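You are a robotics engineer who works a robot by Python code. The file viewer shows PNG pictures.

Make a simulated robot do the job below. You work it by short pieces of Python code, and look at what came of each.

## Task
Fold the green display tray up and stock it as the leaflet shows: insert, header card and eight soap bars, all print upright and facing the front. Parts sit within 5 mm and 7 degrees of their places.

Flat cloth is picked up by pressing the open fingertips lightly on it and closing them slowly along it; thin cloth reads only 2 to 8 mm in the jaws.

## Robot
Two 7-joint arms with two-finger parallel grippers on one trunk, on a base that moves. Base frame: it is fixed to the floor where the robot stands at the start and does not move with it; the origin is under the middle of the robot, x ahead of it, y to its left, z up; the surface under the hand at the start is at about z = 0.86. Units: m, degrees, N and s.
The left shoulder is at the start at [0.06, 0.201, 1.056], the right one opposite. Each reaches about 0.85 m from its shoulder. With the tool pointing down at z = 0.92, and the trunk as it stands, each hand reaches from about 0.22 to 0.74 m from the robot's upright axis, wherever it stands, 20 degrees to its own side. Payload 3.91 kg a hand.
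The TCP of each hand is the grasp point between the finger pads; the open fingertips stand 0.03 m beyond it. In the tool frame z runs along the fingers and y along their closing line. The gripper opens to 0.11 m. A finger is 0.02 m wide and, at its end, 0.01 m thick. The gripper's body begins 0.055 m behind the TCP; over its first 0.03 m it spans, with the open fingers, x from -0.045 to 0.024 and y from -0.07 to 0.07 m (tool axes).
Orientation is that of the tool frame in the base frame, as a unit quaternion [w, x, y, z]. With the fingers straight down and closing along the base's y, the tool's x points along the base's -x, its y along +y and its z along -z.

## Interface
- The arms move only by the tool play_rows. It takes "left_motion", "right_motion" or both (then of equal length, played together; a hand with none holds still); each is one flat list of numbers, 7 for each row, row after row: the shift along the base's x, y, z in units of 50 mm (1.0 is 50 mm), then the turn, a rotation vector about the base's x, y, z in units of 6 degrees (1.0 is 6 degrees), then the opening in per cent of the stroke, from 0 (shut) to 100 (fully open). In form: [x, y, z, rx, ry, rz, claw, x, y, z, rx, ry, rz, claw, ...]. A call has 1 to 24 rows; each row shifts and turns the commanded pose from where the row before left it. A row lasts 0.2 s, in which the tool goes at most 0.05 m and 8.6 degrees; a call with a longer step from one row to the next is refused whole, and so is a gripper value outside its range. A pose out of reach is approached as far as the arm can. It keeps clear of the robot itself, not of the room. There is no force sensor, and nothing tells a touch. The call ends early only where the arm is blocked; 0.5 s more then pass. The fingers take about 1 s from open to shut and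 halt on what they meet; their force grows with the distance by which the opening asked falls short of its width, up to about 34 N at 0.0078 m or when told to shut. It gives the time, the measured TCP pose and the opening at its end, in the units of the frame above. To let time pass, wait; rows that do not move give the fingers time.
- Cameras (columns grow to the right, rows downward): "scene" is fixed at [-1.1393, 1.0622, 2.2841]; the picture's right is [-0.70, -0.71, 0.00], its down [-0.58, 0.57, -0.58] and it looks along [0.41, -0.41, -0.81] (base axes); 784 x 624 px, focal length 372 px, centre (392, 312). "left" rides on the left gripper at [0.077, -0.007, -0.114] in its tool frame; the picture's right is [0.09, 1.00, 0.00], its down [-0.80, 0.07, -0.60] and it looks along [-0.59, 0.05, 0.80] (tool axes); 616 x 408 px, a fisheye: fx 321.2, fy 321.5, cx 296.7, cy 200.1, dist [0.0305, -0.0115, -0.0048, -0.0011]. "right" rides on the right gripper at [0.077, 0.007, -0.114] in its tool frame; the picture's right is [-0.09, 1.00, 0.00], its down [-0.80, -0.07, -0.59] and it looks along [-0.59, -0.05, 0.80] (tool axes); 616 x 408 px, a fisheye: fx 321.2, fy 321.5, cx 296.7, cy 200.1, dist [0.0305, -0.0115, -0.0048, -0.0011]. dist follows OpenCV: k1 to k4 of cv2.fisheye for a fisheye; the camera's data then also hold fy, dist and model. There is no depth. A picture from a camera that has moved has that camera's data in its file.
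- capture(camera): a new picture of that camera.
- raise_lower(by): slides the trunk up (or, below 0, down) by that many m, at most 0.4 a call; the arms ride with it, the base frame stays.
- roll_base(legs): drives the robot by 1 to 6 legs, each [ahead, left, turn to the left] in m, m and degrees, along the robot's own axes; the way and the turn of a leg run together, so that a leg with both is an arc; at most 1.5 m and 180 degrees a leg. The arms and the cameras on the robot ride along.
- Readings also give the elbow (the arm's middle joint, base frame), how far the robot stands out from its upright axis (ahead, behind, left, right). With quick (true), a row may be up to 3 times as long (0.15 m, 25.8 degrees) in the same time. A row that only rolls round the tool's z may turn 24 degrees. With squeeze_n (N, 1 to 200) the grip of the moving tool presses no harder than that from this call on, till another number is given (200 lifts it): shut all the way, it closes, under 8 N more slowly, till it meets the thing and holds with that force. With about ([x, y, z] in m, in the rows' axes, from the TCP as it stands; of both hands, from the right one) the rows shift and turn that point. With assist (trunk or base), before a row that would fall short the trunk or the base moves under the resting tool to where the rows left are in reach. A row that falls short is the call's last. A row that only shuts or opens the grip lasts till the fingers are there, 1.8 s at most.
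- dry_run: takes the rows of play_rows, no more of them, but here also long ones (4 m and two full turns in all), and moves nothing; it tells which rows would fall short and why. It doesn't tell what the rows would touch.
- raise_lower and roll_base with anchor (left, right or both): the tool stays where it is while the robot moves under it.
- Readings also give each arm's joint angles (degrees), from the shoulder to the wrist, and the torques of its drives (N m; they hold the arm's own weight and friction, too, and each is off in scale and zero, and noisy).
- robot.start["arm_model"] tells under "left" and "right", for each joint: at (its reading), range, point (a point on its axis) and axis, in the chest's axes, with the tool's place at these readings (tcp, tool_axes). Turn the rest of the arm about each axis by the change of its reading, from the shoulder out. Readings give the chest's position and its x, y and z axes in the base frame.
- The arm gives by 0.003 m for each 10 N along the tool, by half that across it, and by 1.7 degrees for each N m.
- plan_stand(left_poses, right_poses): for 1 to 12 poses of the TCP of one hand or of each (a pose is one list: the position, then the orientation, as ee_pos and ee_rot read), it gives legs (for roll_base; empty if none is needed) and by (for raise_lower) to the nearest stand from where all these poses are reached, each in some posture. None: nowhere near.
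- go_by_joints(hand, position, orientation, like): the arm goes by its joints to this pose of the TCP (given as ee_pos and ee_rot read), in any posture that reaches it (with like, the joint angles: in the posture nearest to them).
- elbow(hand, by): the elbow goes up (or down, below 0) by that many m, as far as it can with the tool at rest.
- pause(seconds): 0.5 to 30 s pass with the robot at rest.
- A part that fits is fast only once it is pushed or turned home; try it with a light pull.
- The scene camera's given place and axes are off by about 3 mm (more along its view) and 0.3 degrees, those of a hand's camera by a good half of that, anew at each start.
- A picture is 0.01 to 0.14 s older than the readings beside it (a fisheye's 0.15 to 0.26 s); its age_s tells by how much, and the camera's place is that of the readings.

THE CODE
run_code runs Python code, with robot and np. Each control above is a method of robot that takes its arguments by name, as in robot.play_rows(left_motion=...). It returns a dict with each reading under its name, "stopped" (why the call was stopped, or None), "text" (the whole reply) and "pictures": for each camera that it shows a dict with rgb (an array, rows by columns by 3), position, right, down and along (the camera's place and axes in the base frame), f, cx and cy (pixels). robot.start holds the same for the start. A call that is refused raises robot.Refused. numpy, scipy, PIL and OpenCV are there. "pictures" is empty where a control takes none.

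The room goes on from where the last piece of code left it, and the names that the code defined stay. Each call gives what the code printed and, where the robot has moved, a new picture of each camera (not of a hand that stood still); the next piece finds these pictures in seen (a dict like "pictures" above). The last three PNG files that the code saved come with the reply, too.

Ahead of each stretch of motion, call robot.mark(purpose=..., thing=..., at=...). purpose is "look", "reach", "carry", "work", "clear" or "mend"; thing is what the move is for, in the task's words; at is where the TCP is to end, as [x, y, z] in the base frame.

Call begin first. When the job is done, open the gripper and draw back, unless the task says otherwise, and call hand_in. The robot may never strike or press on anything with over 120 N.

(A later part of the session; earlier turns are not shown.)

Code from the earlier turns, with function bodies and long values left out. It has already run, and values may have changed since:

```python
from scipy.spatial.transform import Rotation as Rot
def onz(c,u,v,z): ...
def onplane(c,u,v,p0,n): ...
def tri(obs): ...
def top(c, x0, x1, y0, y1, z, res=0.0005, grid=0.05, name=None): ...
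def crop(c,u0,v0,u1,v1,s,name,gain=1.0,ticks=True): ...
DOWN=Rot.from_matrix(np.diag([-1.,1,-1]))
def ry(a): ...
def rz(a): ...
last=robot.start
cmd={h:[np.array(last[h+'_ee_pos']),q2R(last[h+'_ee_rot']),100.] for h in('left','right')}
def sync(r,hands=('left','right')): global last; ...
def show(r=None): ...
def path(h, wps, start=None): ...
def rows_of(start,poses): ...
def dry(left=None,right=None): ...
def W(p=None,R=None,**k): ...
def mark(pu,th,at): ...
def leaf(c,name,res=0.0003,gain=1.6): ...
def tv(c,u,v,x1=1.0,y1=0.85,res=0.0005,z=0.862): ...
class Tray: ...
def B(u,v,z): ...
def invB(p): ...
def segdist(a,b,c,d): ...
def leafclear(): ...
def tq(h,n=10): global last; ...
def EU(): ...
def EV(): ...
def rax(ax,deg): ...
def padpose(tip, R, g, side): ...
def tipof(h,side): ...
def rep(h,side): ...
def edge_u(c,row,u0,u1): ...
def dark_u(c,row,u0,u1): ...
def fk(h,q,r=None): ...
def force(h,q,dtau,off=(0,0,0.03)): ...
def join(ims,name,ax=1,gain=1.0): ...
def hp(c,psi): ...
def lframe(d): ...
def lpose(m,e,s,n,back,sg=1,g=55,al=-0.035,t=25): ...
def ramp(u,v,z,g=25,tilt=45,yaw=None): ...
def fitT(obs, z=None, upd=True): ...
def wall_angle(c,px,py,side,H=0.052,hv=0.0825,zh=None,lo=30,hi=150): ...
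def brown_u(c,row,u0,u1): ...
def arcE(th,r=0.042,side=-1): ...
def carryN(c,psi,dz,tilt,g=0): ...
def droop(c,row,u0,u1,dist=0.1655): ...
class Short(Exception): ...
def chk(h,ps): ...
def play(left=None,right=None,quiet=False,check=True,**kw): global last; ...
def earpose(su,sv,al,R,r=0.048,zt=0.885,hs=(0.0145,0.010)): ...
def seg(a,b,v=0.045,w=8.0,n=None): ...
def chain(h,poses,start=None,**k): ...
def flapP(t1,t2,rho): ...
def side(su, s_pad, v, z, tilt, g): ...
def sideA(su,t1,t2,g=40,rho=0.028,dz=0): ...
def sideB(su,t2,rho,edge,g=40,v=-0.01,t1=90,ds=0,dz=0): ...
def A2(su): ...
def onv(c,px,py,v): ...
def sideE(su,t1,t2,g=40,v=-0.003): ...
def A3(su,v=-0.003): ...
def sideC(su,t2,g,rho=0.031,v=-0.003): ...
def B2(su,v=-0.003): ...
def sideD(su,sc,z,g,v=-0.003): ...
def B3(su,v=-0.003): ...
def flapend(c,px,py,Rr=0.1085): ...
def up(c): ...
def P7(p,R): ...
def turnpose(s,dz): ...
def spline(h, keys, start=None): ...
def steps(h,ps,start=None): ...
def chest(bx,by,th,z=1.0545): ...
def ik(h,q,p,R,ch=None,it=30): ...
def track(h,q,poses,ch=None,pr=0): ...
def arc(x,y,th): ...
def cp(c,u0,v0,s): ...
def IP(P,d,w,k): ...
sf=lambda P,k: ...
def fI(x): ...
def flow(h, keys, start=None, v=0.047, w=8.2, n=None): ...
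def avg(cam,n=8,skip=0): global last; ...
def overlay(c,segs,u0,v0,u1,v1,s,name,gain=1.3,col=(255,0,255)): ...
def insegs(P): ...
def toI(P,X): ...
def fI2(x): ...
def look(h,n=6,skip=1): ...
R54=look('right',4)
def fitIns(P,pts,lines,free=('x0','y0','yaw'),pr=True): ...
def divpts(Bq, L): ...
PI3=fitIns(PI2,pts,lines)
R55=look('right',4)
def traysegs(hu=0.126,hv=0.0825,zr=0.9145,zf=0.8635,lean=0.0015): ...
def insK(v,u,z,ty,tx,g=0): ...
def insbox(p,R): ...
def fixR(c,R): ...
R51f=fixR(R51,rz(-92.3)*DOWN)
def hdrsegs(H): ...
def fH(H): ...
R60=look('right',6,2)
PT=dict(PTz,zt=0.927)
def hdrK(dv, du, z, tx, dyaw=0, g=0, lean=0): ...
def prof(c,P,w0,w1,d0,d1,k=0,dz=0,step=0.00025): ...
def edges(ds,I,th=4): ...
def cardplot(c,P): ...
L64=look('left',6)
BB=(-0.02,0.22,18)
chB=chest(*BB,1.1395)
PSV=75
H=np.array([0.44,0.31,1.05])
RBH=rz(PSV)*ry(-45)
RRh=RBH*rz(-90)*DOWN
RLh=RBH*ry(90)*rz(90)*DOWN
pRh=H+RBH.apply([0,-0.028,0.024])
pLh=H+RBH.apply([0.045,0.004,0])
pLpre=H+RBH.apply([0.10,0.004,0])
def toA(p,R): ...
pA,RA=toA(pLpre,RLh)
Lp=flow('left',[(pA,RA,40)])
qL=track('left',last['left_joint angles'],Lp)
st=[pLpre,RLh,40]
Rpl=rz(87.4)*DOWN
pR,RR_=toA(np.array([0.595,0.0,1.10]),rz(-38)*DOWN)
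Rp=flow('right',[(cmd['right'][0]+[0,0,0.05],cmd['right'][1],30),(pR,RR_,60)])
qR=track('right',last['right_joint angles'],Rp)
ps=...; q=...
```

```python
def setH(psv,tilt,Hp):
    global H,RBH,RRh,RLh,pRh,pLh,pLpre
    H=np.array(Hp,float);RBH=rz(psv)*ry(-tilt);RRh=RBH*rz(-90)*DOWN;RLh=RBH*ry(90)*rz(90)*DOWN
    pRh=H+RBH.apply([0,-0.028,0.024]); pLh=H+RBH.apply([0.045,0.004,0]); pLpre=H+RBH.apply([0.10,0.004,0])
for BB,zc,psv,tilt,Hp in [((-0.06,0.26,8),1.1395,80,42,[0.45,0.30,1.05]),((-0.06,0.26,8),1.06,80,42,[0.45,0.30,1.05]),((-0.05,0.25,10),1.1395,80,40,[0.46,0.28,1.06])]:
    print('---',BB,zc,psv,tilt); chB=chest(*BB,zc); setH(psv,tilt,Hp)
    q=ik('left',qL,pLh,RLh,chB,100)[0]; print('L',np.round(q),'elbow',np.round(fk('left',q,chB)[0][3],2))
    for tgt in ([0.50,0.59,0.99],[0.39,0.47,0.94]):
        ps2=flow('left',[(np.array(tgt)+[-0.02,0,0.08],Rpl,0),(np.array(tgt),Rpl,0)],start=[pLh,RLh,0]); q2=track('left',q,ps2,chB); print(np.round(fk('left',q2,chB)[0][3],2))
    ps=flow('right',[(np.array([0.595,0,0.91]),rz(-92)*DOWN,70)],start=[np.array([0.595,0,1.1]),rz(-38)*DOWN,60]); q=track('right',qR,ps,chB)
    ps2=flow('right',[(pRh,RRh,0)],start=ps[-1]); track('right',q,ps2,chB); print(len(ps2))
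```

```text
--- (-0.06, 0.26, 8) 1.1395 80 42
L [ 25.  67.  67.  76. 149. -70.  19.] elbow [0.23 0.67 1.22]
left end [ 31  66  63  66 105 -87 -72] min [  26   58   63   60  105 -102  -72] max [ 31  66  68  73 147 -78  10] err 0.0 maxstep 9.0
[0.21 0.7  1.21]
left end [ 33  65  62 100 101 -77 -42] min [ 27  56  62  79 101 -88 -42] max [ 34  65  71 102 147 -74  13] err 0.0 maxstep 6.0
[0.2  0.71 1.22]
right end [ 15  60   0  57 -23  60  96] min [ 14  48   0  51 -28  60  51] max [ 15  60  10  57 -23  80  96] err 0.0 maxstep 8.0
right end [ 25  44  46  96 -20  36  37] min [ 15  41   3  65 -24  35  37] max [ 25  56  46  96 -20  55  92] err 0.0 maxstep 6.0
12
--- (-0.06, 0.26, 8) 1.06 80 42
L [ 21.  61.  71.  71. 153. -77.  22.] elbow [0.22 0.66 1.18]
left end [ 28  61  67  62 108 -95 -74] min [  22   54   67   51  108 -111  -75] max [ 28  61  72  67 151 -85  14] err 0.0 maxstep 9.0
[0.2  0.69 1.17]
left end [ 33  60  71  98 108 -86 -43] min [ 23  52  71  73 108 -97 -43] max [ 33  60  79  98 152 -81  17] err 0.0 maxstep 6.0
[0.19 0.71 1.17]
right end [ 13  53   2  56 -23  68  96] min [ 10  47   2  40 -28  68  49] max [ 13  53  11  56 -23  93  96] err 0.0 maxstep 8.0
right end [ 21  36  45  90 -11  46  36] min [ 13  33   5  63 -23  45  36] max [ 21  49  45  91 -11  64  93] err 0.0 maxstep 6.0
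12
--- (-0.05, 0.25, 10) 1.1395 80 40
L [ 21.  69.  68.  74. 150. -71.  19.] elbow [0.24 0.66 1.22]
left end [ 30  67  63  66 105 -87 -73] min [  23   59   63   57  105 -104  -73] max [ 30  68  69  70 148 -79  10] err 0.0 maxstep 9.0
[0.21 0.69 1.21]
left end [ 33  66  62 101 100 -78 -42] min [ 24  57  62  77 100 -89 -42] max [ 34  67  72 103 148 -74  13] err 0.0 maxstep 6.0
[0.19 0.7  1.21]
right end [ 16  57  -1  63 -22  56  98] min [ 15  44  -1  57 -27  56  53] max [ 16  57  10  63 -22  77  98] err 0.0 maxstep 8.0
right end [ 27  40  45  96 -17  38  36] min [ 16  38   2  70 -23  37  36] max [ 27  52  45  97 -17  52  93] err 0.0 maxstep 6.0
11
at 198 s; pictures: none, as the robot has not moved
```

```python
BB=(-0.05,0.25,10); setH(80,40,[0.46,0.28,1.06])
pA,RA=toA(pLpre,RLh); pR,RR_=toA(np.array([0.585,-0.01,1.105]),rz(-50)*DOWN); print(pA,pR)
p,R,_=cmd['right']; p=p+[0,0,0.0035]
Rp=[[p,R,4],[p,R,12],[p+[0,0,0.004],R,22],[p+[0,0,0.03],R,30]]
Rp+=flow('right',[(p+[0,0,0.055],rz(-8)*R,40),(pR,RR_,70)],start=Rp[-1])
Lp=[list(cmd['left'])]*3+flow('left',[(pA,RA,42)],v=0.03)
print(len(Rp),len(Lp),steps('right',Rp),steps('left',Lp))
mark('clear','header card',pR)
play(right=Rp,left=Lp,quiet=True)
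R66=look('right',4,2);L66=look('left',4,2)
mark('reach','rose soap bar',[0.585,-0.01,1.105])
leg=arc(BB[0],BB[1]+0.003,BB[2]-2); print(leg)
r=robot.roll_base(legs=[leg]); sync(r); print(r['text'][:100]); show(r); print(r['robot x, y, heading'],r['chest position'])
```

```text
[0.0829 0.5678 1.1243] [0.4668 0.5626 1.105 ]
13 10 (np.float64(0.026), np.float64(7.34)) (np.float64(0.0282), np.float64(2.9))
right cam-derived tcp - cmd mm [-0.7  0.4 -0.1] reading - cmd [ 0.6 -0.  -0.9]
left cam-derived tcp - cmd mm [0.4 0.5 0.6] reading - cmd [-0.8 -0.3 -1.3]
[0.10636184028890157, 0.2142757471787598, -73.7]
time_s: 205.2
left_ee_pos: [0.4672, 0.3527, 1.1237]
left_ee_rot: [0.421, 0.902, -0.084, -0.039]
left
t 205.2 stopped None
left [0.4672 0.3527 1.1237] err mm [0. 0. 0.] deg [0. 0. 0.] w 0.0459 
   q [23.7, 69.5, 76.7, 68.5, 145.4, -80.4, 20.3] elbow [0.2307, 0.6659, 1.2095] tq [-5.51, -16.3, 6.24, -1.21, 0.9, 0.41, -0.04]
right [ 0.5793 -0.0139  1.1049] err mm [0. 0. 0.] deg [0. 0. 0.] w 0.0773 
   q [16.0, 40.4, 10.6, 57.4, -27.0, 80.7, 55.9] elbow [0.2692, -0.0458, 1.3613] tq [-5.47, -17.6, 2.13, -5.7, -0.04, 0.14, 0.07]
[-0.0543, 0.2523, 9.2] [-0.0523, 0.2539, 1.1396]
at 205 s; pictures: scene, right, left
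```

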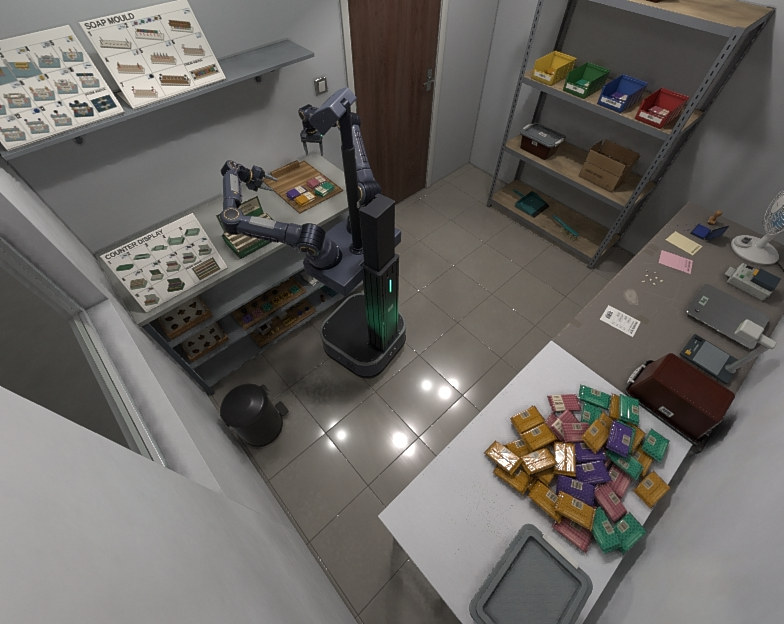

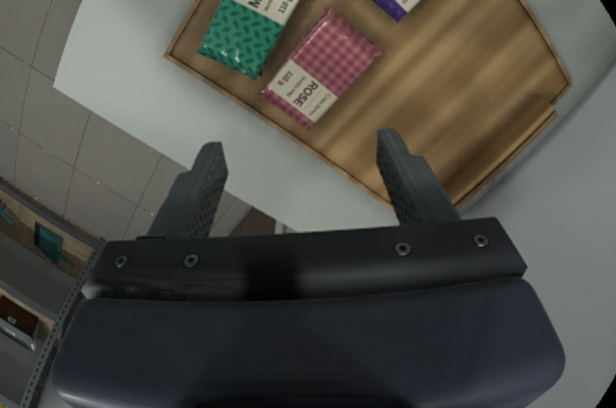

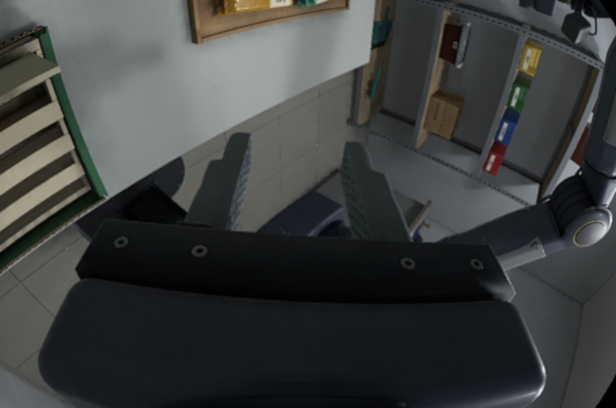

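```python
R67=look('right',8,2);L67=look('left',6,2)
a=top(R67,0.45,0.67,-0.09,0.23,0.898,0.0003,0.02); b=top(R51f,0.45,0.67,-0.09,0.23,0.898,0.0003,0.02)
join([a,b],'a.png',ax=0,gain=1.3)
a=top(R60,0.45,0.67,-0.09,0.23,0.898,0.0003,0.02); b=top(R54,0.45,0.67,-0.09,0.23,0.898,0.0003,0.02)
join([a,b],'b.png',ax=0,gain=1.3)
crop(R55,0,0,220,290,4.5,'c.png',gain=1.8)
```

```text
right cam-derived tcp - cmd mm [-1.1 -0.3  1. ] reading - cmd [0. 0. 0.]
left cam-derived tcp - cmd mm [0.9 2.4 0.8] reading - cmd [0. 0. 0.]
at 205 s; pictures: a.png, b.png, c.png
```

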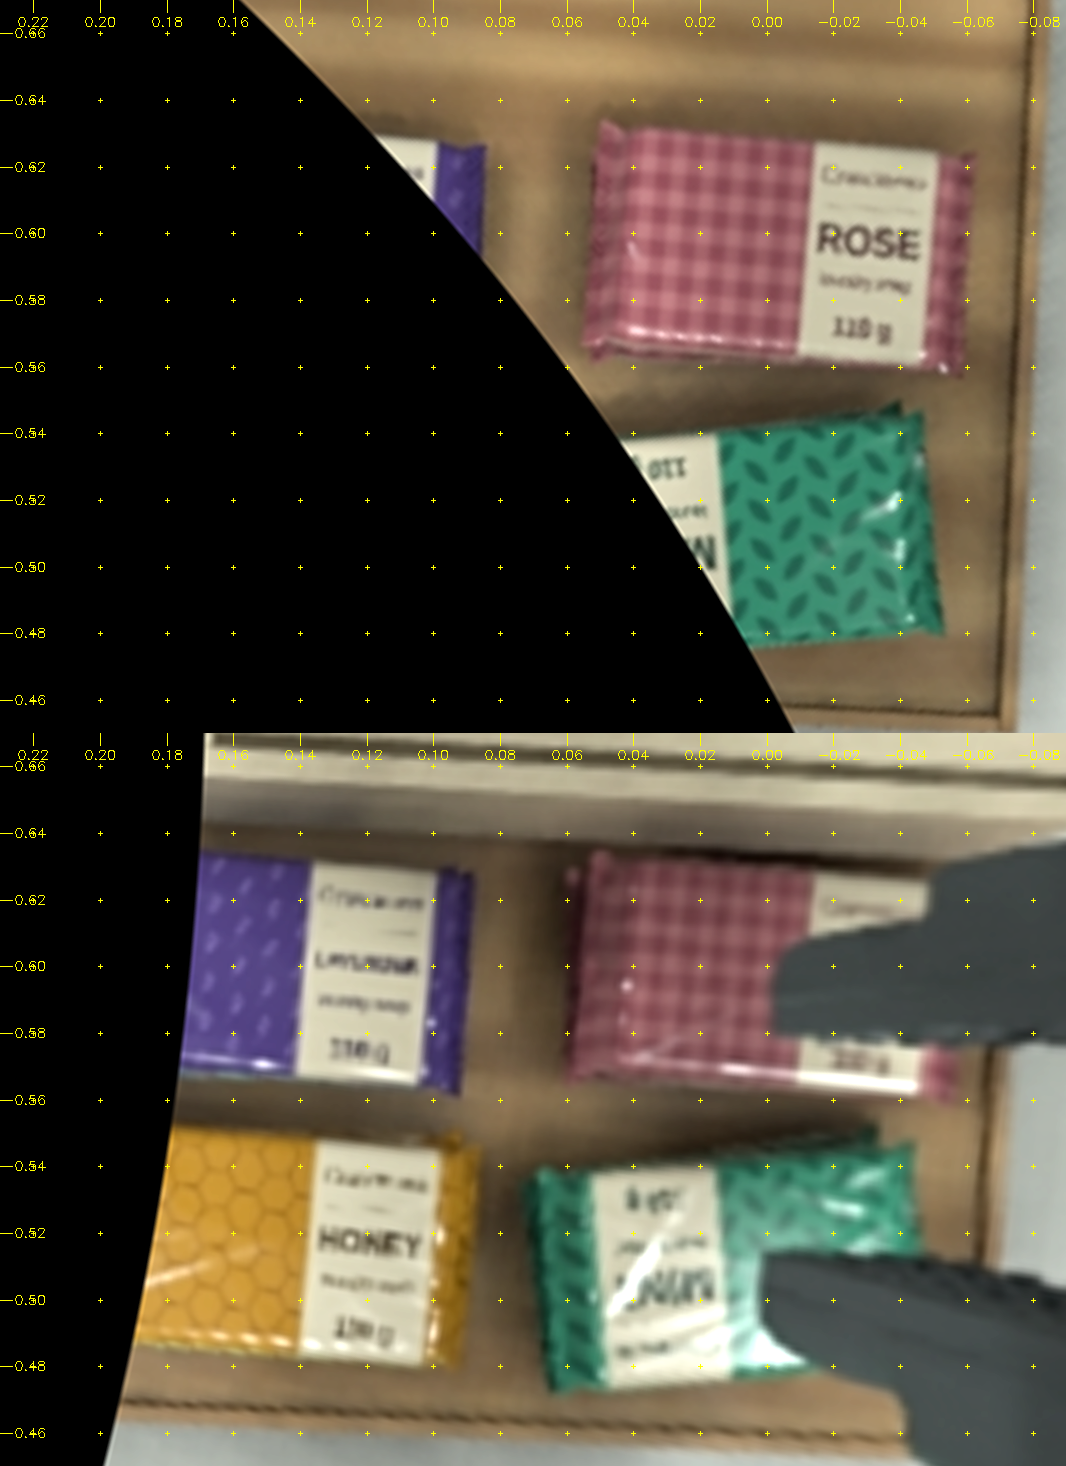

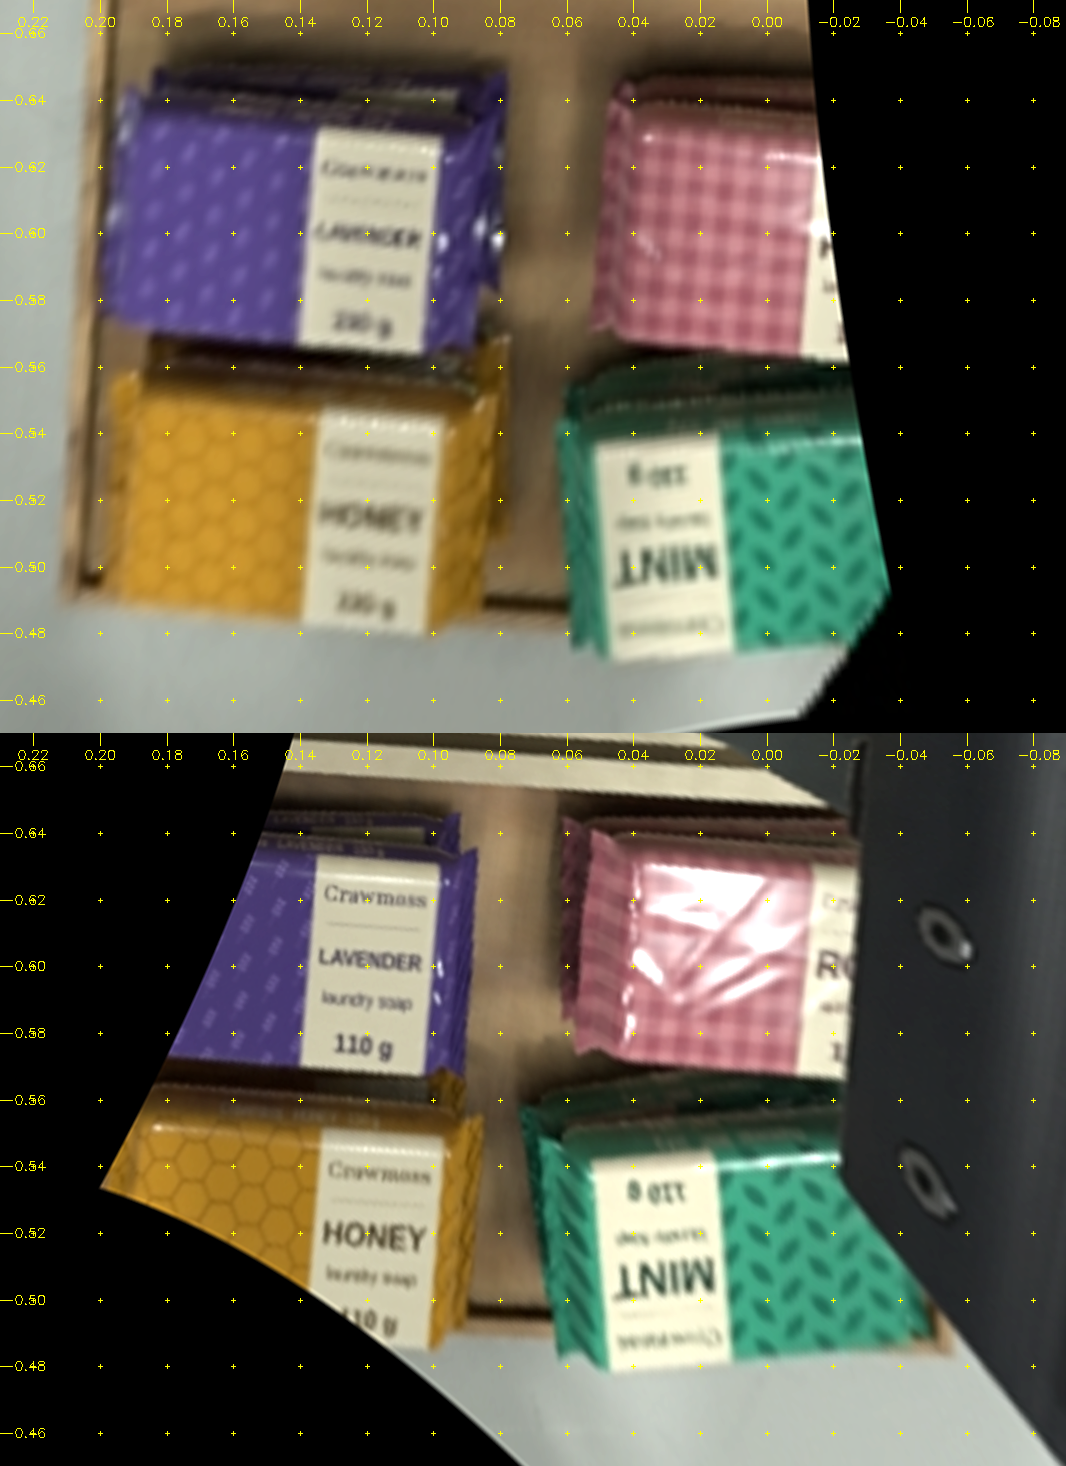

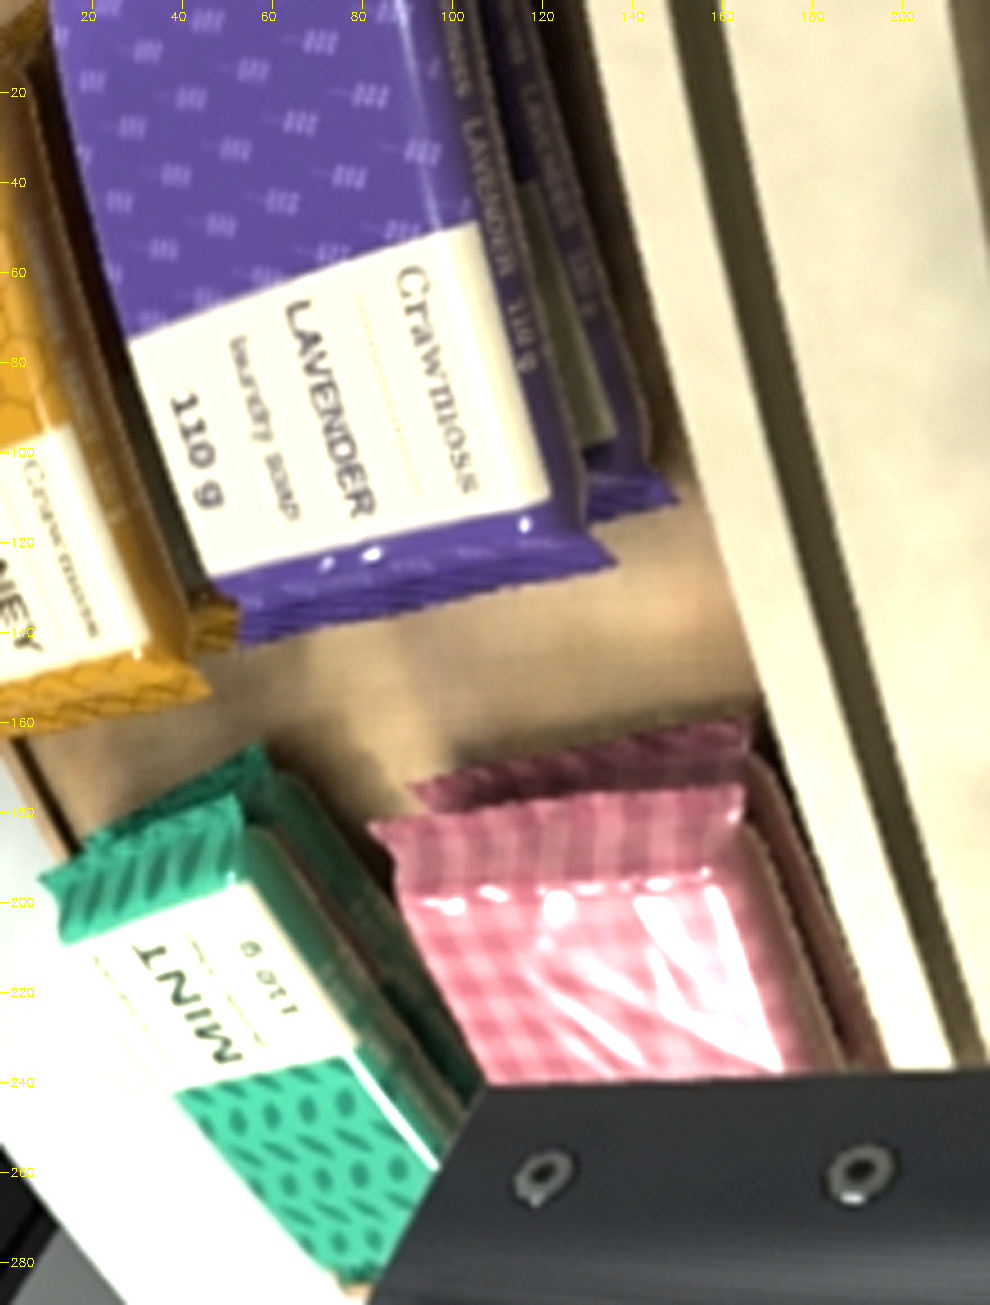

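```python
BW,BT,BL,BLc=0.065,0.0147,0.092,0.112
def barsegs(c,R,label=True):
    f=lambda x,y,z:np.array(c)+R.apply([x,y,z]); o=[]
    q=[f(BW/2,BL/2,BT/2),f(-BW/2,BL/2,BT/2),f(-BW/2,-BL/2,BT/2),f(BW/2,-BL/2,BT/2)]; o+=[(q[i],q[(i+1)%4]) for i in range(4)]
    o+=[(f(BW/2,s*BLc/2,0),f(-BW/2,s*BLc/2,0)) for s in(1,-1)]
    if label: o+=[(f(BW/2,y,BT/2),f(-BW/2,y,BT/2)) for y in(-0.0063,-0.044)]
    return o
ZTOP,ZLOW=0.8907,0.876
def rgrip(c,yaw,s,dz=0,g=66.5):
    R=rz(yaw); return [np.array(c)+R.apply([0,s,0.0227+dz]),R*rz(-90)*DOWN,g]
bar=dict(c=np.array([0.596,-0.004,ZTOP]),yaw=-4.0,s=0.027)
hv=rgrip(bar['c'],bar['yaw'],bar['s'],0.028)
Rp=flow('right',[(hv[0]+[0,0,0.03],hv[1],66.5),(hv[0],hv[1],66.5,0.025)])
Lp=flow('left',[(pLpre,RLh,40)],n=2)
mark('reach','rose soap bar',rgrip(bar['c'],bar['yaw'],bar['s'])[0])
play(right=Rp+[Rp[-1]],left=Lp)
R68=look('right',6,2)
overlay(R68,barsegs(bar['c'],rz(bar['yaw'])),130,0,470,250,3.5,'a.png',gain=1.3)
```

```text
t 207.2 stopped None
left [0.4683 0.3575 1.1241] err mm [-1.1  1.4 -0.2] deg [-0.1  0.2 -0.1] w 0.0441 
   q [23.9, 69.4, 76.6, 68.2, 145.5, -80.6, 20.4] elbow [0.2291, 0.6704, 1.2085] tq [-5.84, -16.1, 6.19, -1.69, 0.81, 0.33, -0.07]
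right [0.5977 0.0199 0.9423] err mm [-0.2 -3.   0.9] deg [ 0.   0.  -0.1] w 0.0743 
   q [12.7, 54.8, -0.7, 61.8, -21.9, 60.4, 101.0] elbow [0.3239, -0.0129, 1.3008] tq [-6.08, -19.11, 1.82, -5.41, 0.05, 0.13, 0.01]
right cam-derived tcp - cmd mm [-2.  -0.9  0.5] reading - cmd [-0.2 -3.   0.9]
at 207 s; pictures: scene, right, left, a.png
```

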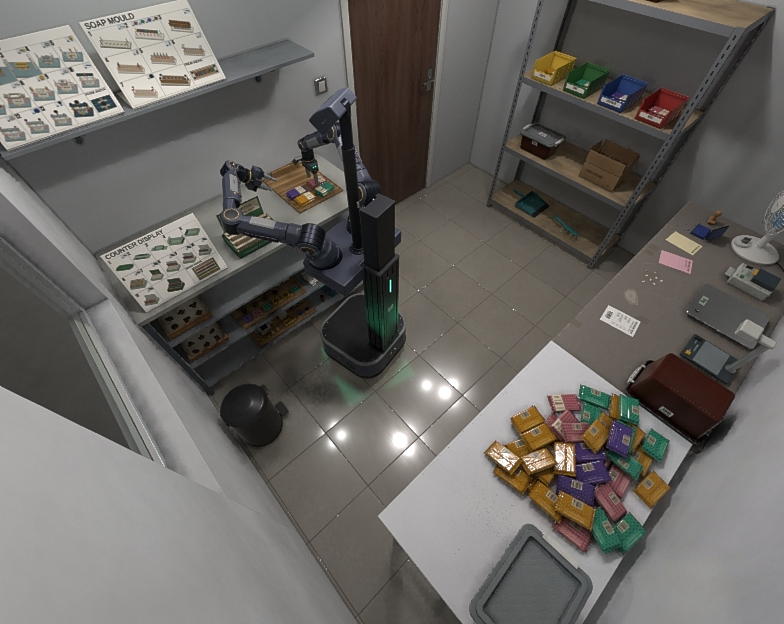

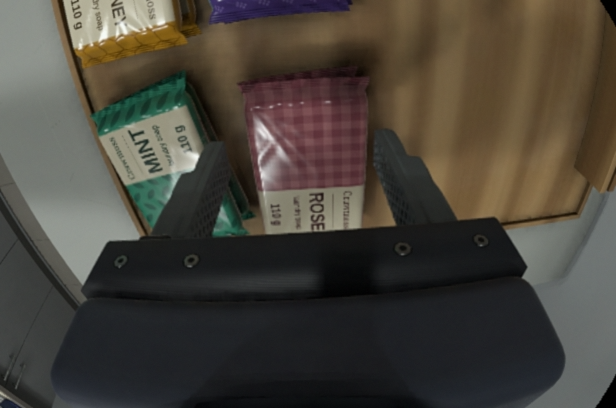

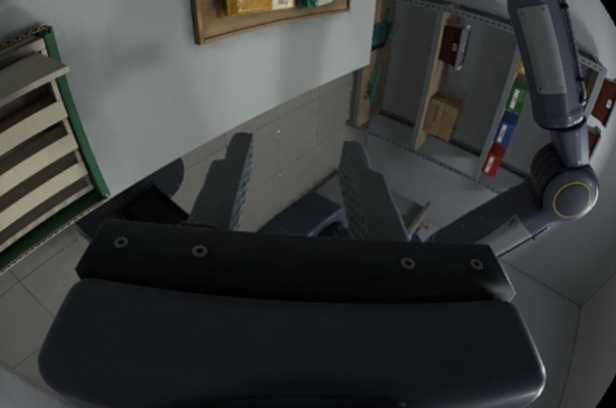

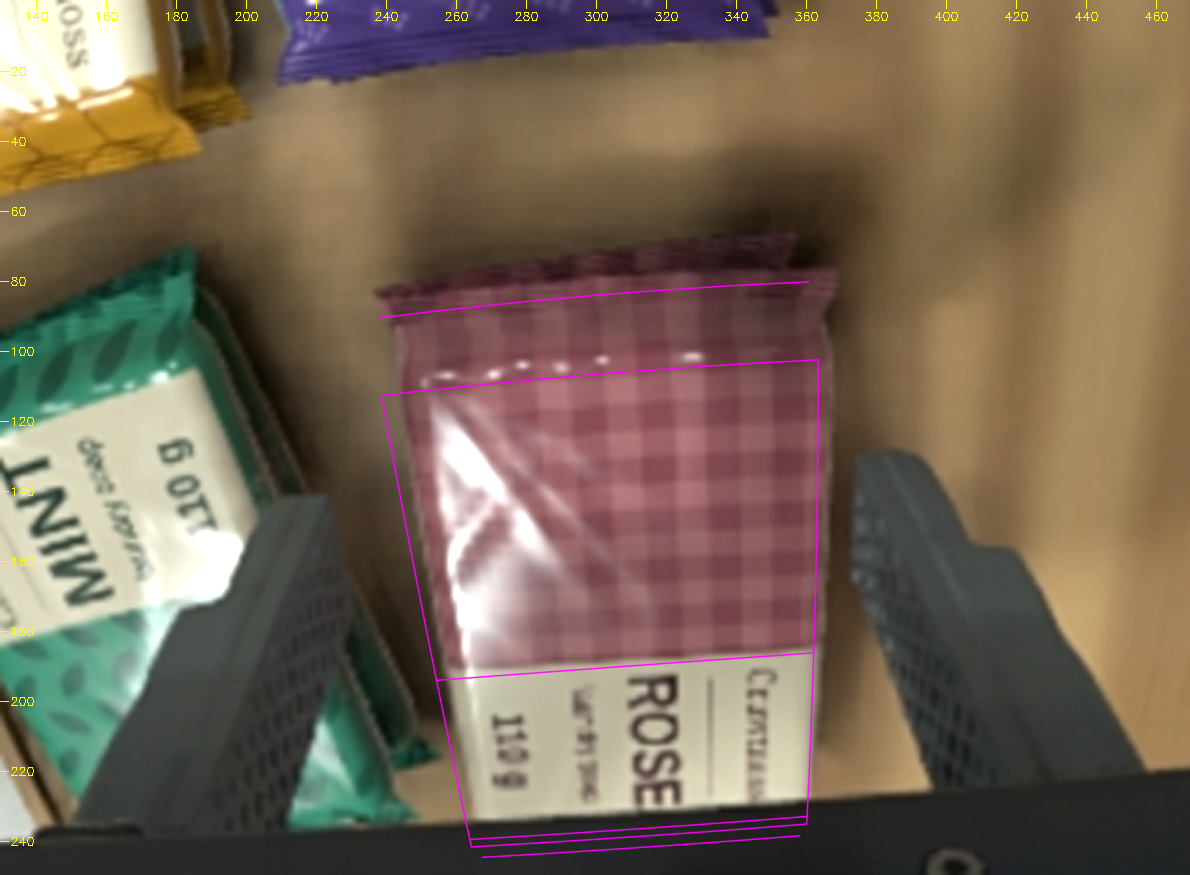

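```python
bar.update(c=np.array([0.598,-0.003,ZTOP]),yaw=-4.3)
def pickrows(bar,cam,gopen=66.5,gclose=52):
    e=cam['tcp']-cmd['right'][0]; e[2]=0
    g=rgrip(bar['c'],bar['yaw'],bar['s']); p=g[0]-e; R=g[1]
    return [[p+[0,0,0.02],R,gopen],[p+[0,0,0.008],R,gopen],[p,R,gopen],[p,R,gclose]]
Rp=pickrows(bar,R68)
mark('reach','rose soap bar',Rp[-1][0])
play(right=Rp)
R69=look('right',4,2)
overlay(R69,barsegs(bar['c'],rz(bar['yaw'])),130,0,470,250,3.5,'a.png',gain=1.3)
```

```text
t 209.4 stopped None
left [0.4685 0.3575 1.1241] err mm [-0.9  1.4 -0.2] deg [-0.1  0.2 -0.1] w 0.0441 
   q [24.0, 69.5, 76.6, 68.3, 145.4, -80.5, 20.4] elbow [0.229, 0.6675, 1.2075] tq [-5.82, -16.32, 6.18, -1.32, 0.86, 0.37, -0.03]
right [0.6004 0.0227 0.9144] err mm [-1.6 -2.2  1. ] deg [-0.1  0.2 -0.2] w 0.0684 
   q [13.9, 58.6, 0.3, 60.1, -23.2, 58.6, 102.1] elbow [0.3362, -0.0152, 1.2845] tq [-6.04, -20.05, 1.44, -4.96, -0.02, 0.19, 0.06]
right cam-derived tcp - cmd mm [-3.  -0.1  1.4] reading - cmd [-1.6 -2.2  1. ]
at 209 s; pictures: scene, right, a.png
```

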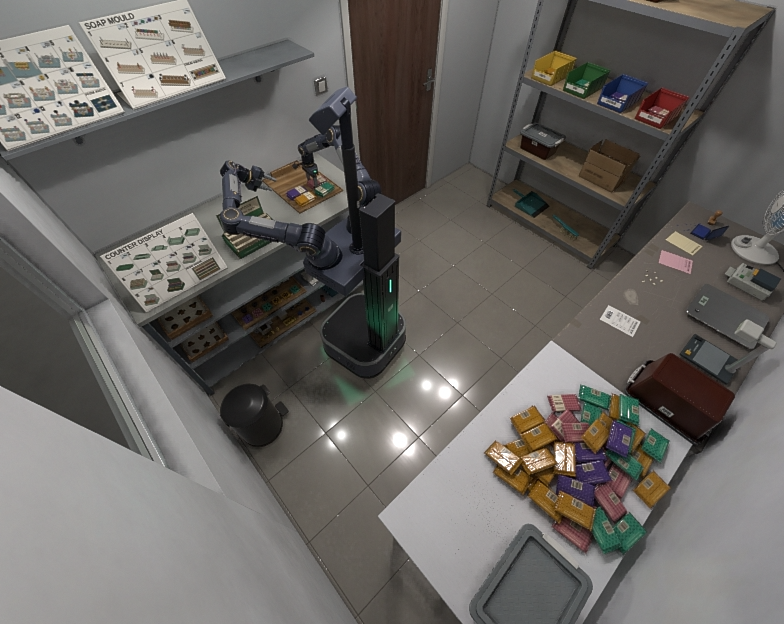

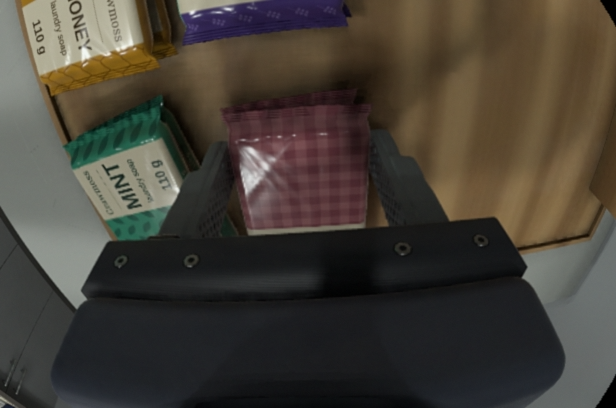

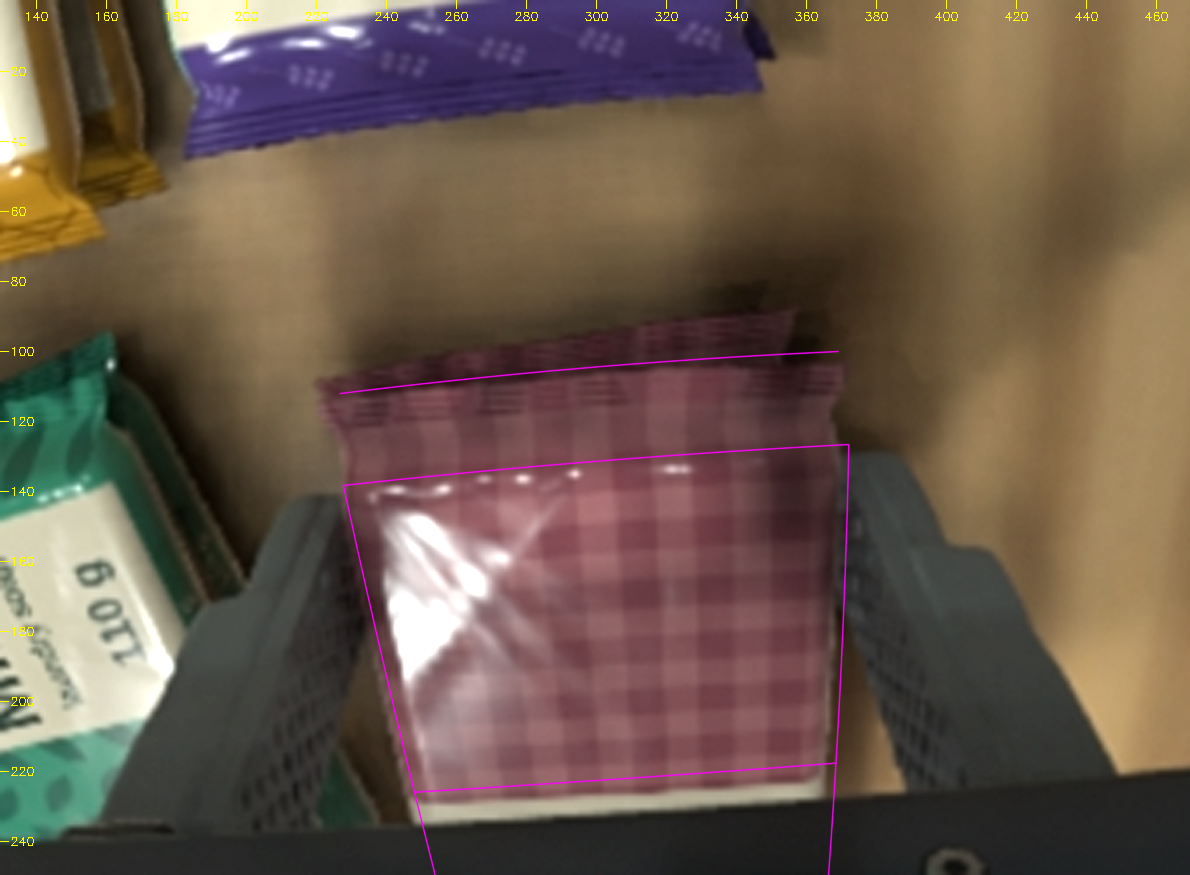

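```python
BW=0.069
def hand_poses(s,ov=0.016):
    return [H+RBH.apply([0,s,0.0237]),RRh],[H+RBH.apply([BW/2-ov+0.03,-np.sign(s)*0.003,0]),RLh]
def to_handover(s,start=None,g=52,mid=None):
    st=start or cmd['right']; p,R,_=st; (pr,Rr),_=hand_poses(s)
    o=[[p+[0,0,0.008],R,g],[p+[0,0,0.03],R,g]]
    Rm=Rot.from_rotvec((Rr*R.inv()).as_rotvec()*0.2)*R if mid is None else mid
    return o+flow('right',[(p+(pr-p)*[0.15,0.15,0]+[0,0,0.085],Rm,g),(pr,Rr,g)],start=o[-1])
Rp=to_handover(bar['s']); print(len(Rp),steps('right',Rp))
mark('carry','rose soap bar',Rp[-1][0])
play(right=Rp+[Rp[-1]])
R70=look('right',6,2);L70=look('left',6,2)
a=overlay(R70,barsegs(H,RBH),130,0,470,250,3.5,'a.png',gain=1.3)
b=overlay(L70,barsegs(H,RBH),130,0,470,250,3.5,'b.png',gain=1.6)
```

```text
14 (np.float64(0.032), np.float64(7.64))
t 213.3 stopped None
left [0.4684 0.3577 1.124 ] err mm [-1.   1.6 -0.3] deg [-0.1  0.2 -0.1] w 0.0441 
   q [23.9, 69.4, 76.6, 68.0, 145.4, -80.7, 20.4] elbow [0.2297, 0.6683, 1.2094] tq [-5.67, -16.08, 5.91, -1.43, 0.85, 0.36, -0.03]
right [0.4287 0.2697 1.0764] err mm [-2.1  0.  -1.8] deg [ 0.  -0.1 -0.2] w 0.0684 
   q [26.8, 33.8, 44.4, 107.5, -14.4, 31.3, 38.0] elbow [0.2299, -0.0807, 1.374] tq [-3.76, -12.87, 4.65, -4.27, 0.35, -0.57, -0.01]
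right cam-derived tcp - cmd mm [-3.3  1.2 -0.6] reading - cmd [-2.1  0.  -1.8]
left cam-derived tcp - cmd mm [0.4 2.4 0.5] reading - cmd [-1.   1.6 -0.3]
at 213 s; pictures: scene, right, a.png, b.png
```

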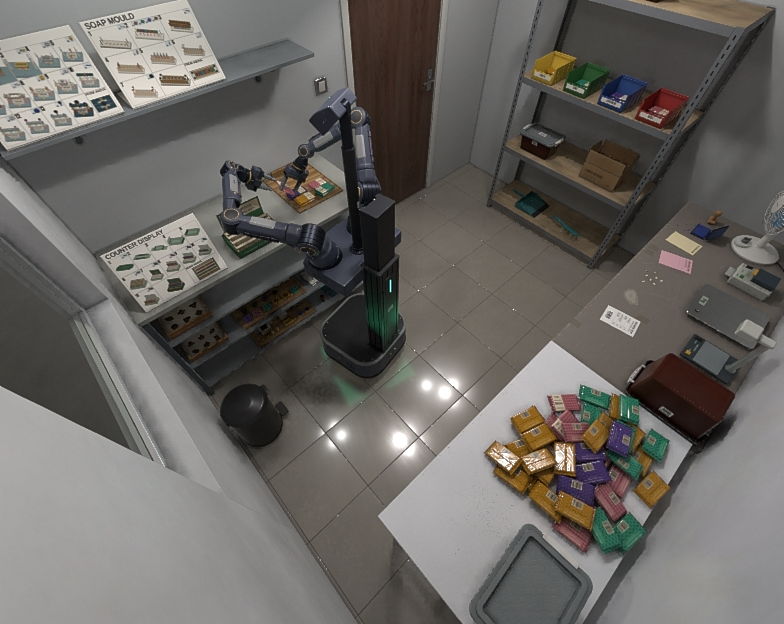

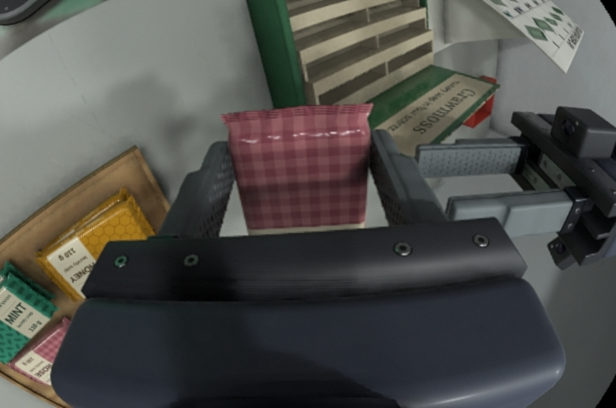

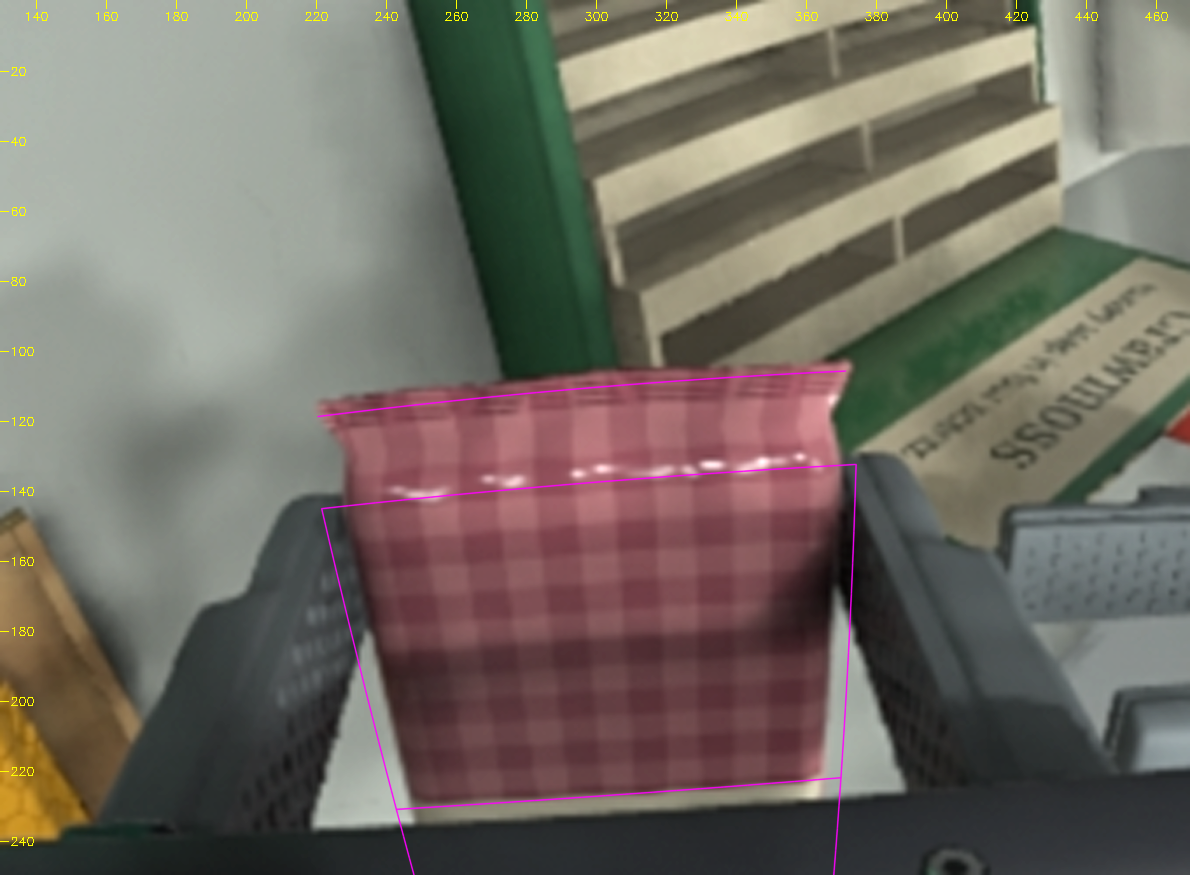

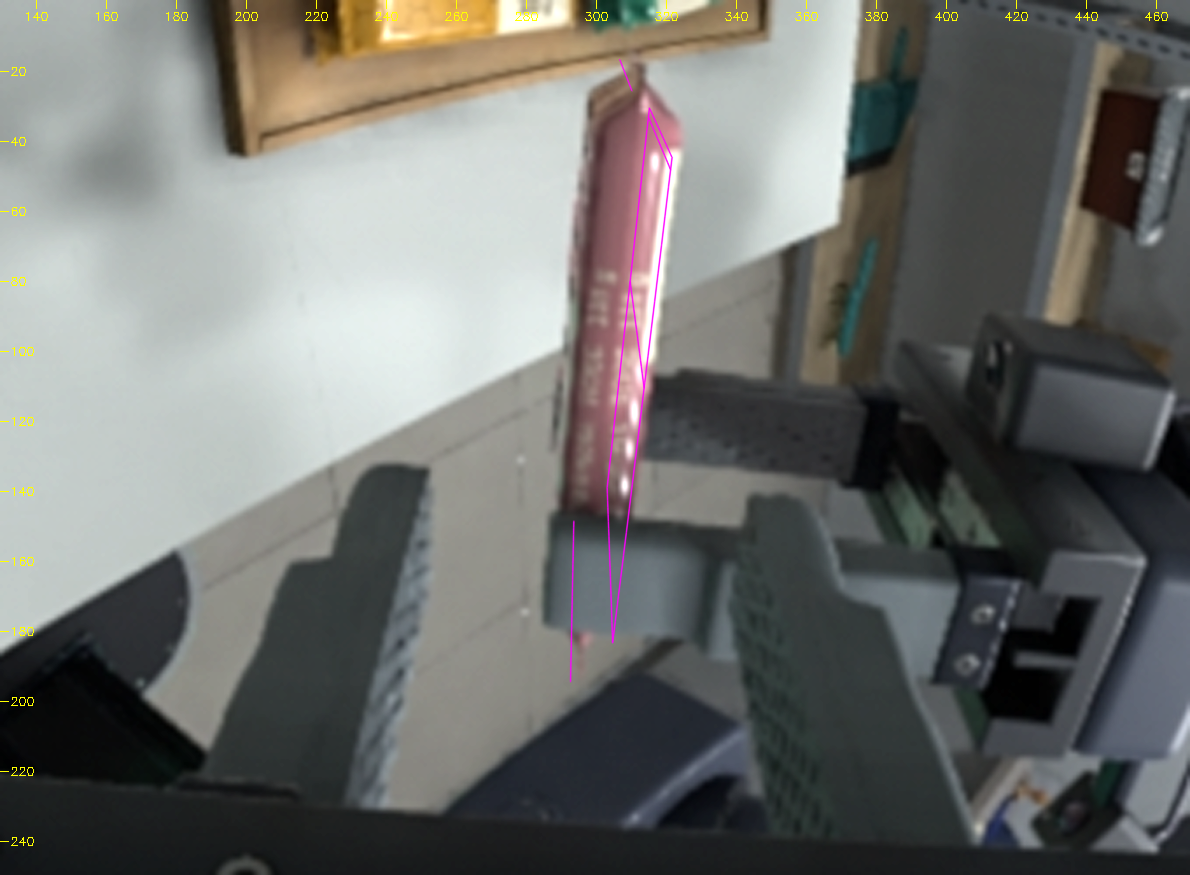

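```python
def inbar(c,u,v,axis,val,Hc=None,Rb=None):
    Hc=H if Hc is None else Hc; Rb=Rb or RBH; n=np.eye(3)[axis]
    return np.round(Rb.inv().apply(onplane(c,u,v,Hc+Rb.apply(n*val),Rb.apply(n))-Hc),4)
crop(L70,270,5,345,200,6,'a.png',gain=1.7)
print('R crimp',inbar(R70,220.5,114.5,2,0),inbar(R70,372.5,103,2,0),inbar(R70,296,106,2,0),'label',inbar(R70,300,226.5,2,BT/2))
for n,(u,v),x in [('far top corner',(313.5,28),0.035),('far low corner',(312.5,18),-0.035),('near top corner',(296,189),0.035),('R finger near edge',(300,146),0.045),('R finger far edge',(300,179),0.045),('edge l',(294,100),0.03),('edge r',(317,100),0.03)]:
    print(n,inbar(L70,u,v,0,x))
print(tri([(R70,372.5,103),(L70,296,189)]),RBH.inv().apply(tri([(R70,372.5,103),(L70,296,189)])[0]-H))
print('left tcp in bar',RBH.inv().apply(L70['tcp']-H),'right tcp in bar',RBH.inv().apply(R70['tcp']-H))
```

```text
R crimp [-0.0339  0.0579  0.    ] [ 0.0352  0.0571 -0.    ] [0.0007 0.0581 0.    ] label [-0.0031 -0.0061  0.0074]
far top corner [ 0.035  -0.0548  0.002 ]
far low corner [-0.035  -0.0552  0.0046]
near top corner [0.035  0.0511 0.0021]
R finger near edge [0.045  0.0131 0.0011]
R finger far edge [0.045  0.0363 0.0033]
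edge l [ 0.03   -0.0101 -0.0046]
edge r [ 0.03   -0.0114  0.0091]
(array([0.4097, 0.3137, 1.0828]), [array([-3.1,  5.1]), array([-1. ,  3.7])]) [0.0334 0.0554 0.0018]
left tcp in bar [ 0.1021  0.0041 -0.0012] right tcp in bar [0.0001 0.0305 0.0228]
at 213 s; pictures: a.png
```

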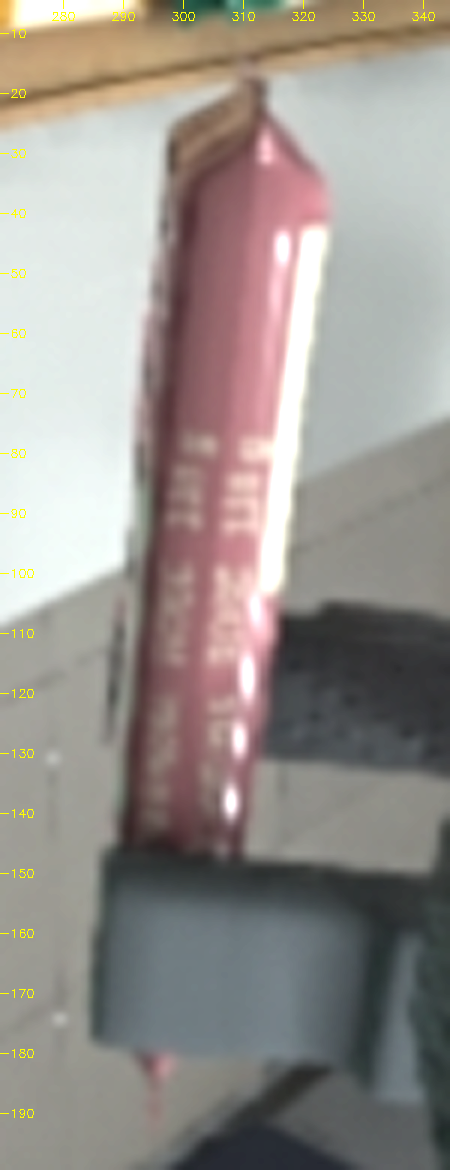

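```python
S70=avg('scene',8)
a=top(S70,0.45,0.67,-0.09,0.23,0.8834,0.0004,0.02); b=top(R70,0.45,0.67,-0.09,0.23,0.8834,0.0004,0.02)
join([a,b],'a.png',ax=0,gain=1.3)
print(onz(R69,357,88,ZLOW),onz(R69,222,108,ZLOW),onz(R68,357,66,ZLOW))
overlay(R70,insegs(PT),240,0,520,160,4,'b.png')
overlay(L70,insegs(PT),0,0,140,280,4,'c.png',gain=1.7)
```

```text
[0.6317 0.0519 0.876 ] [0.5637 0.0529 0.876 ] [0.6333 0.0537 0.876 ]
at 213 s; pictures: a.png, b.png, c.png
```

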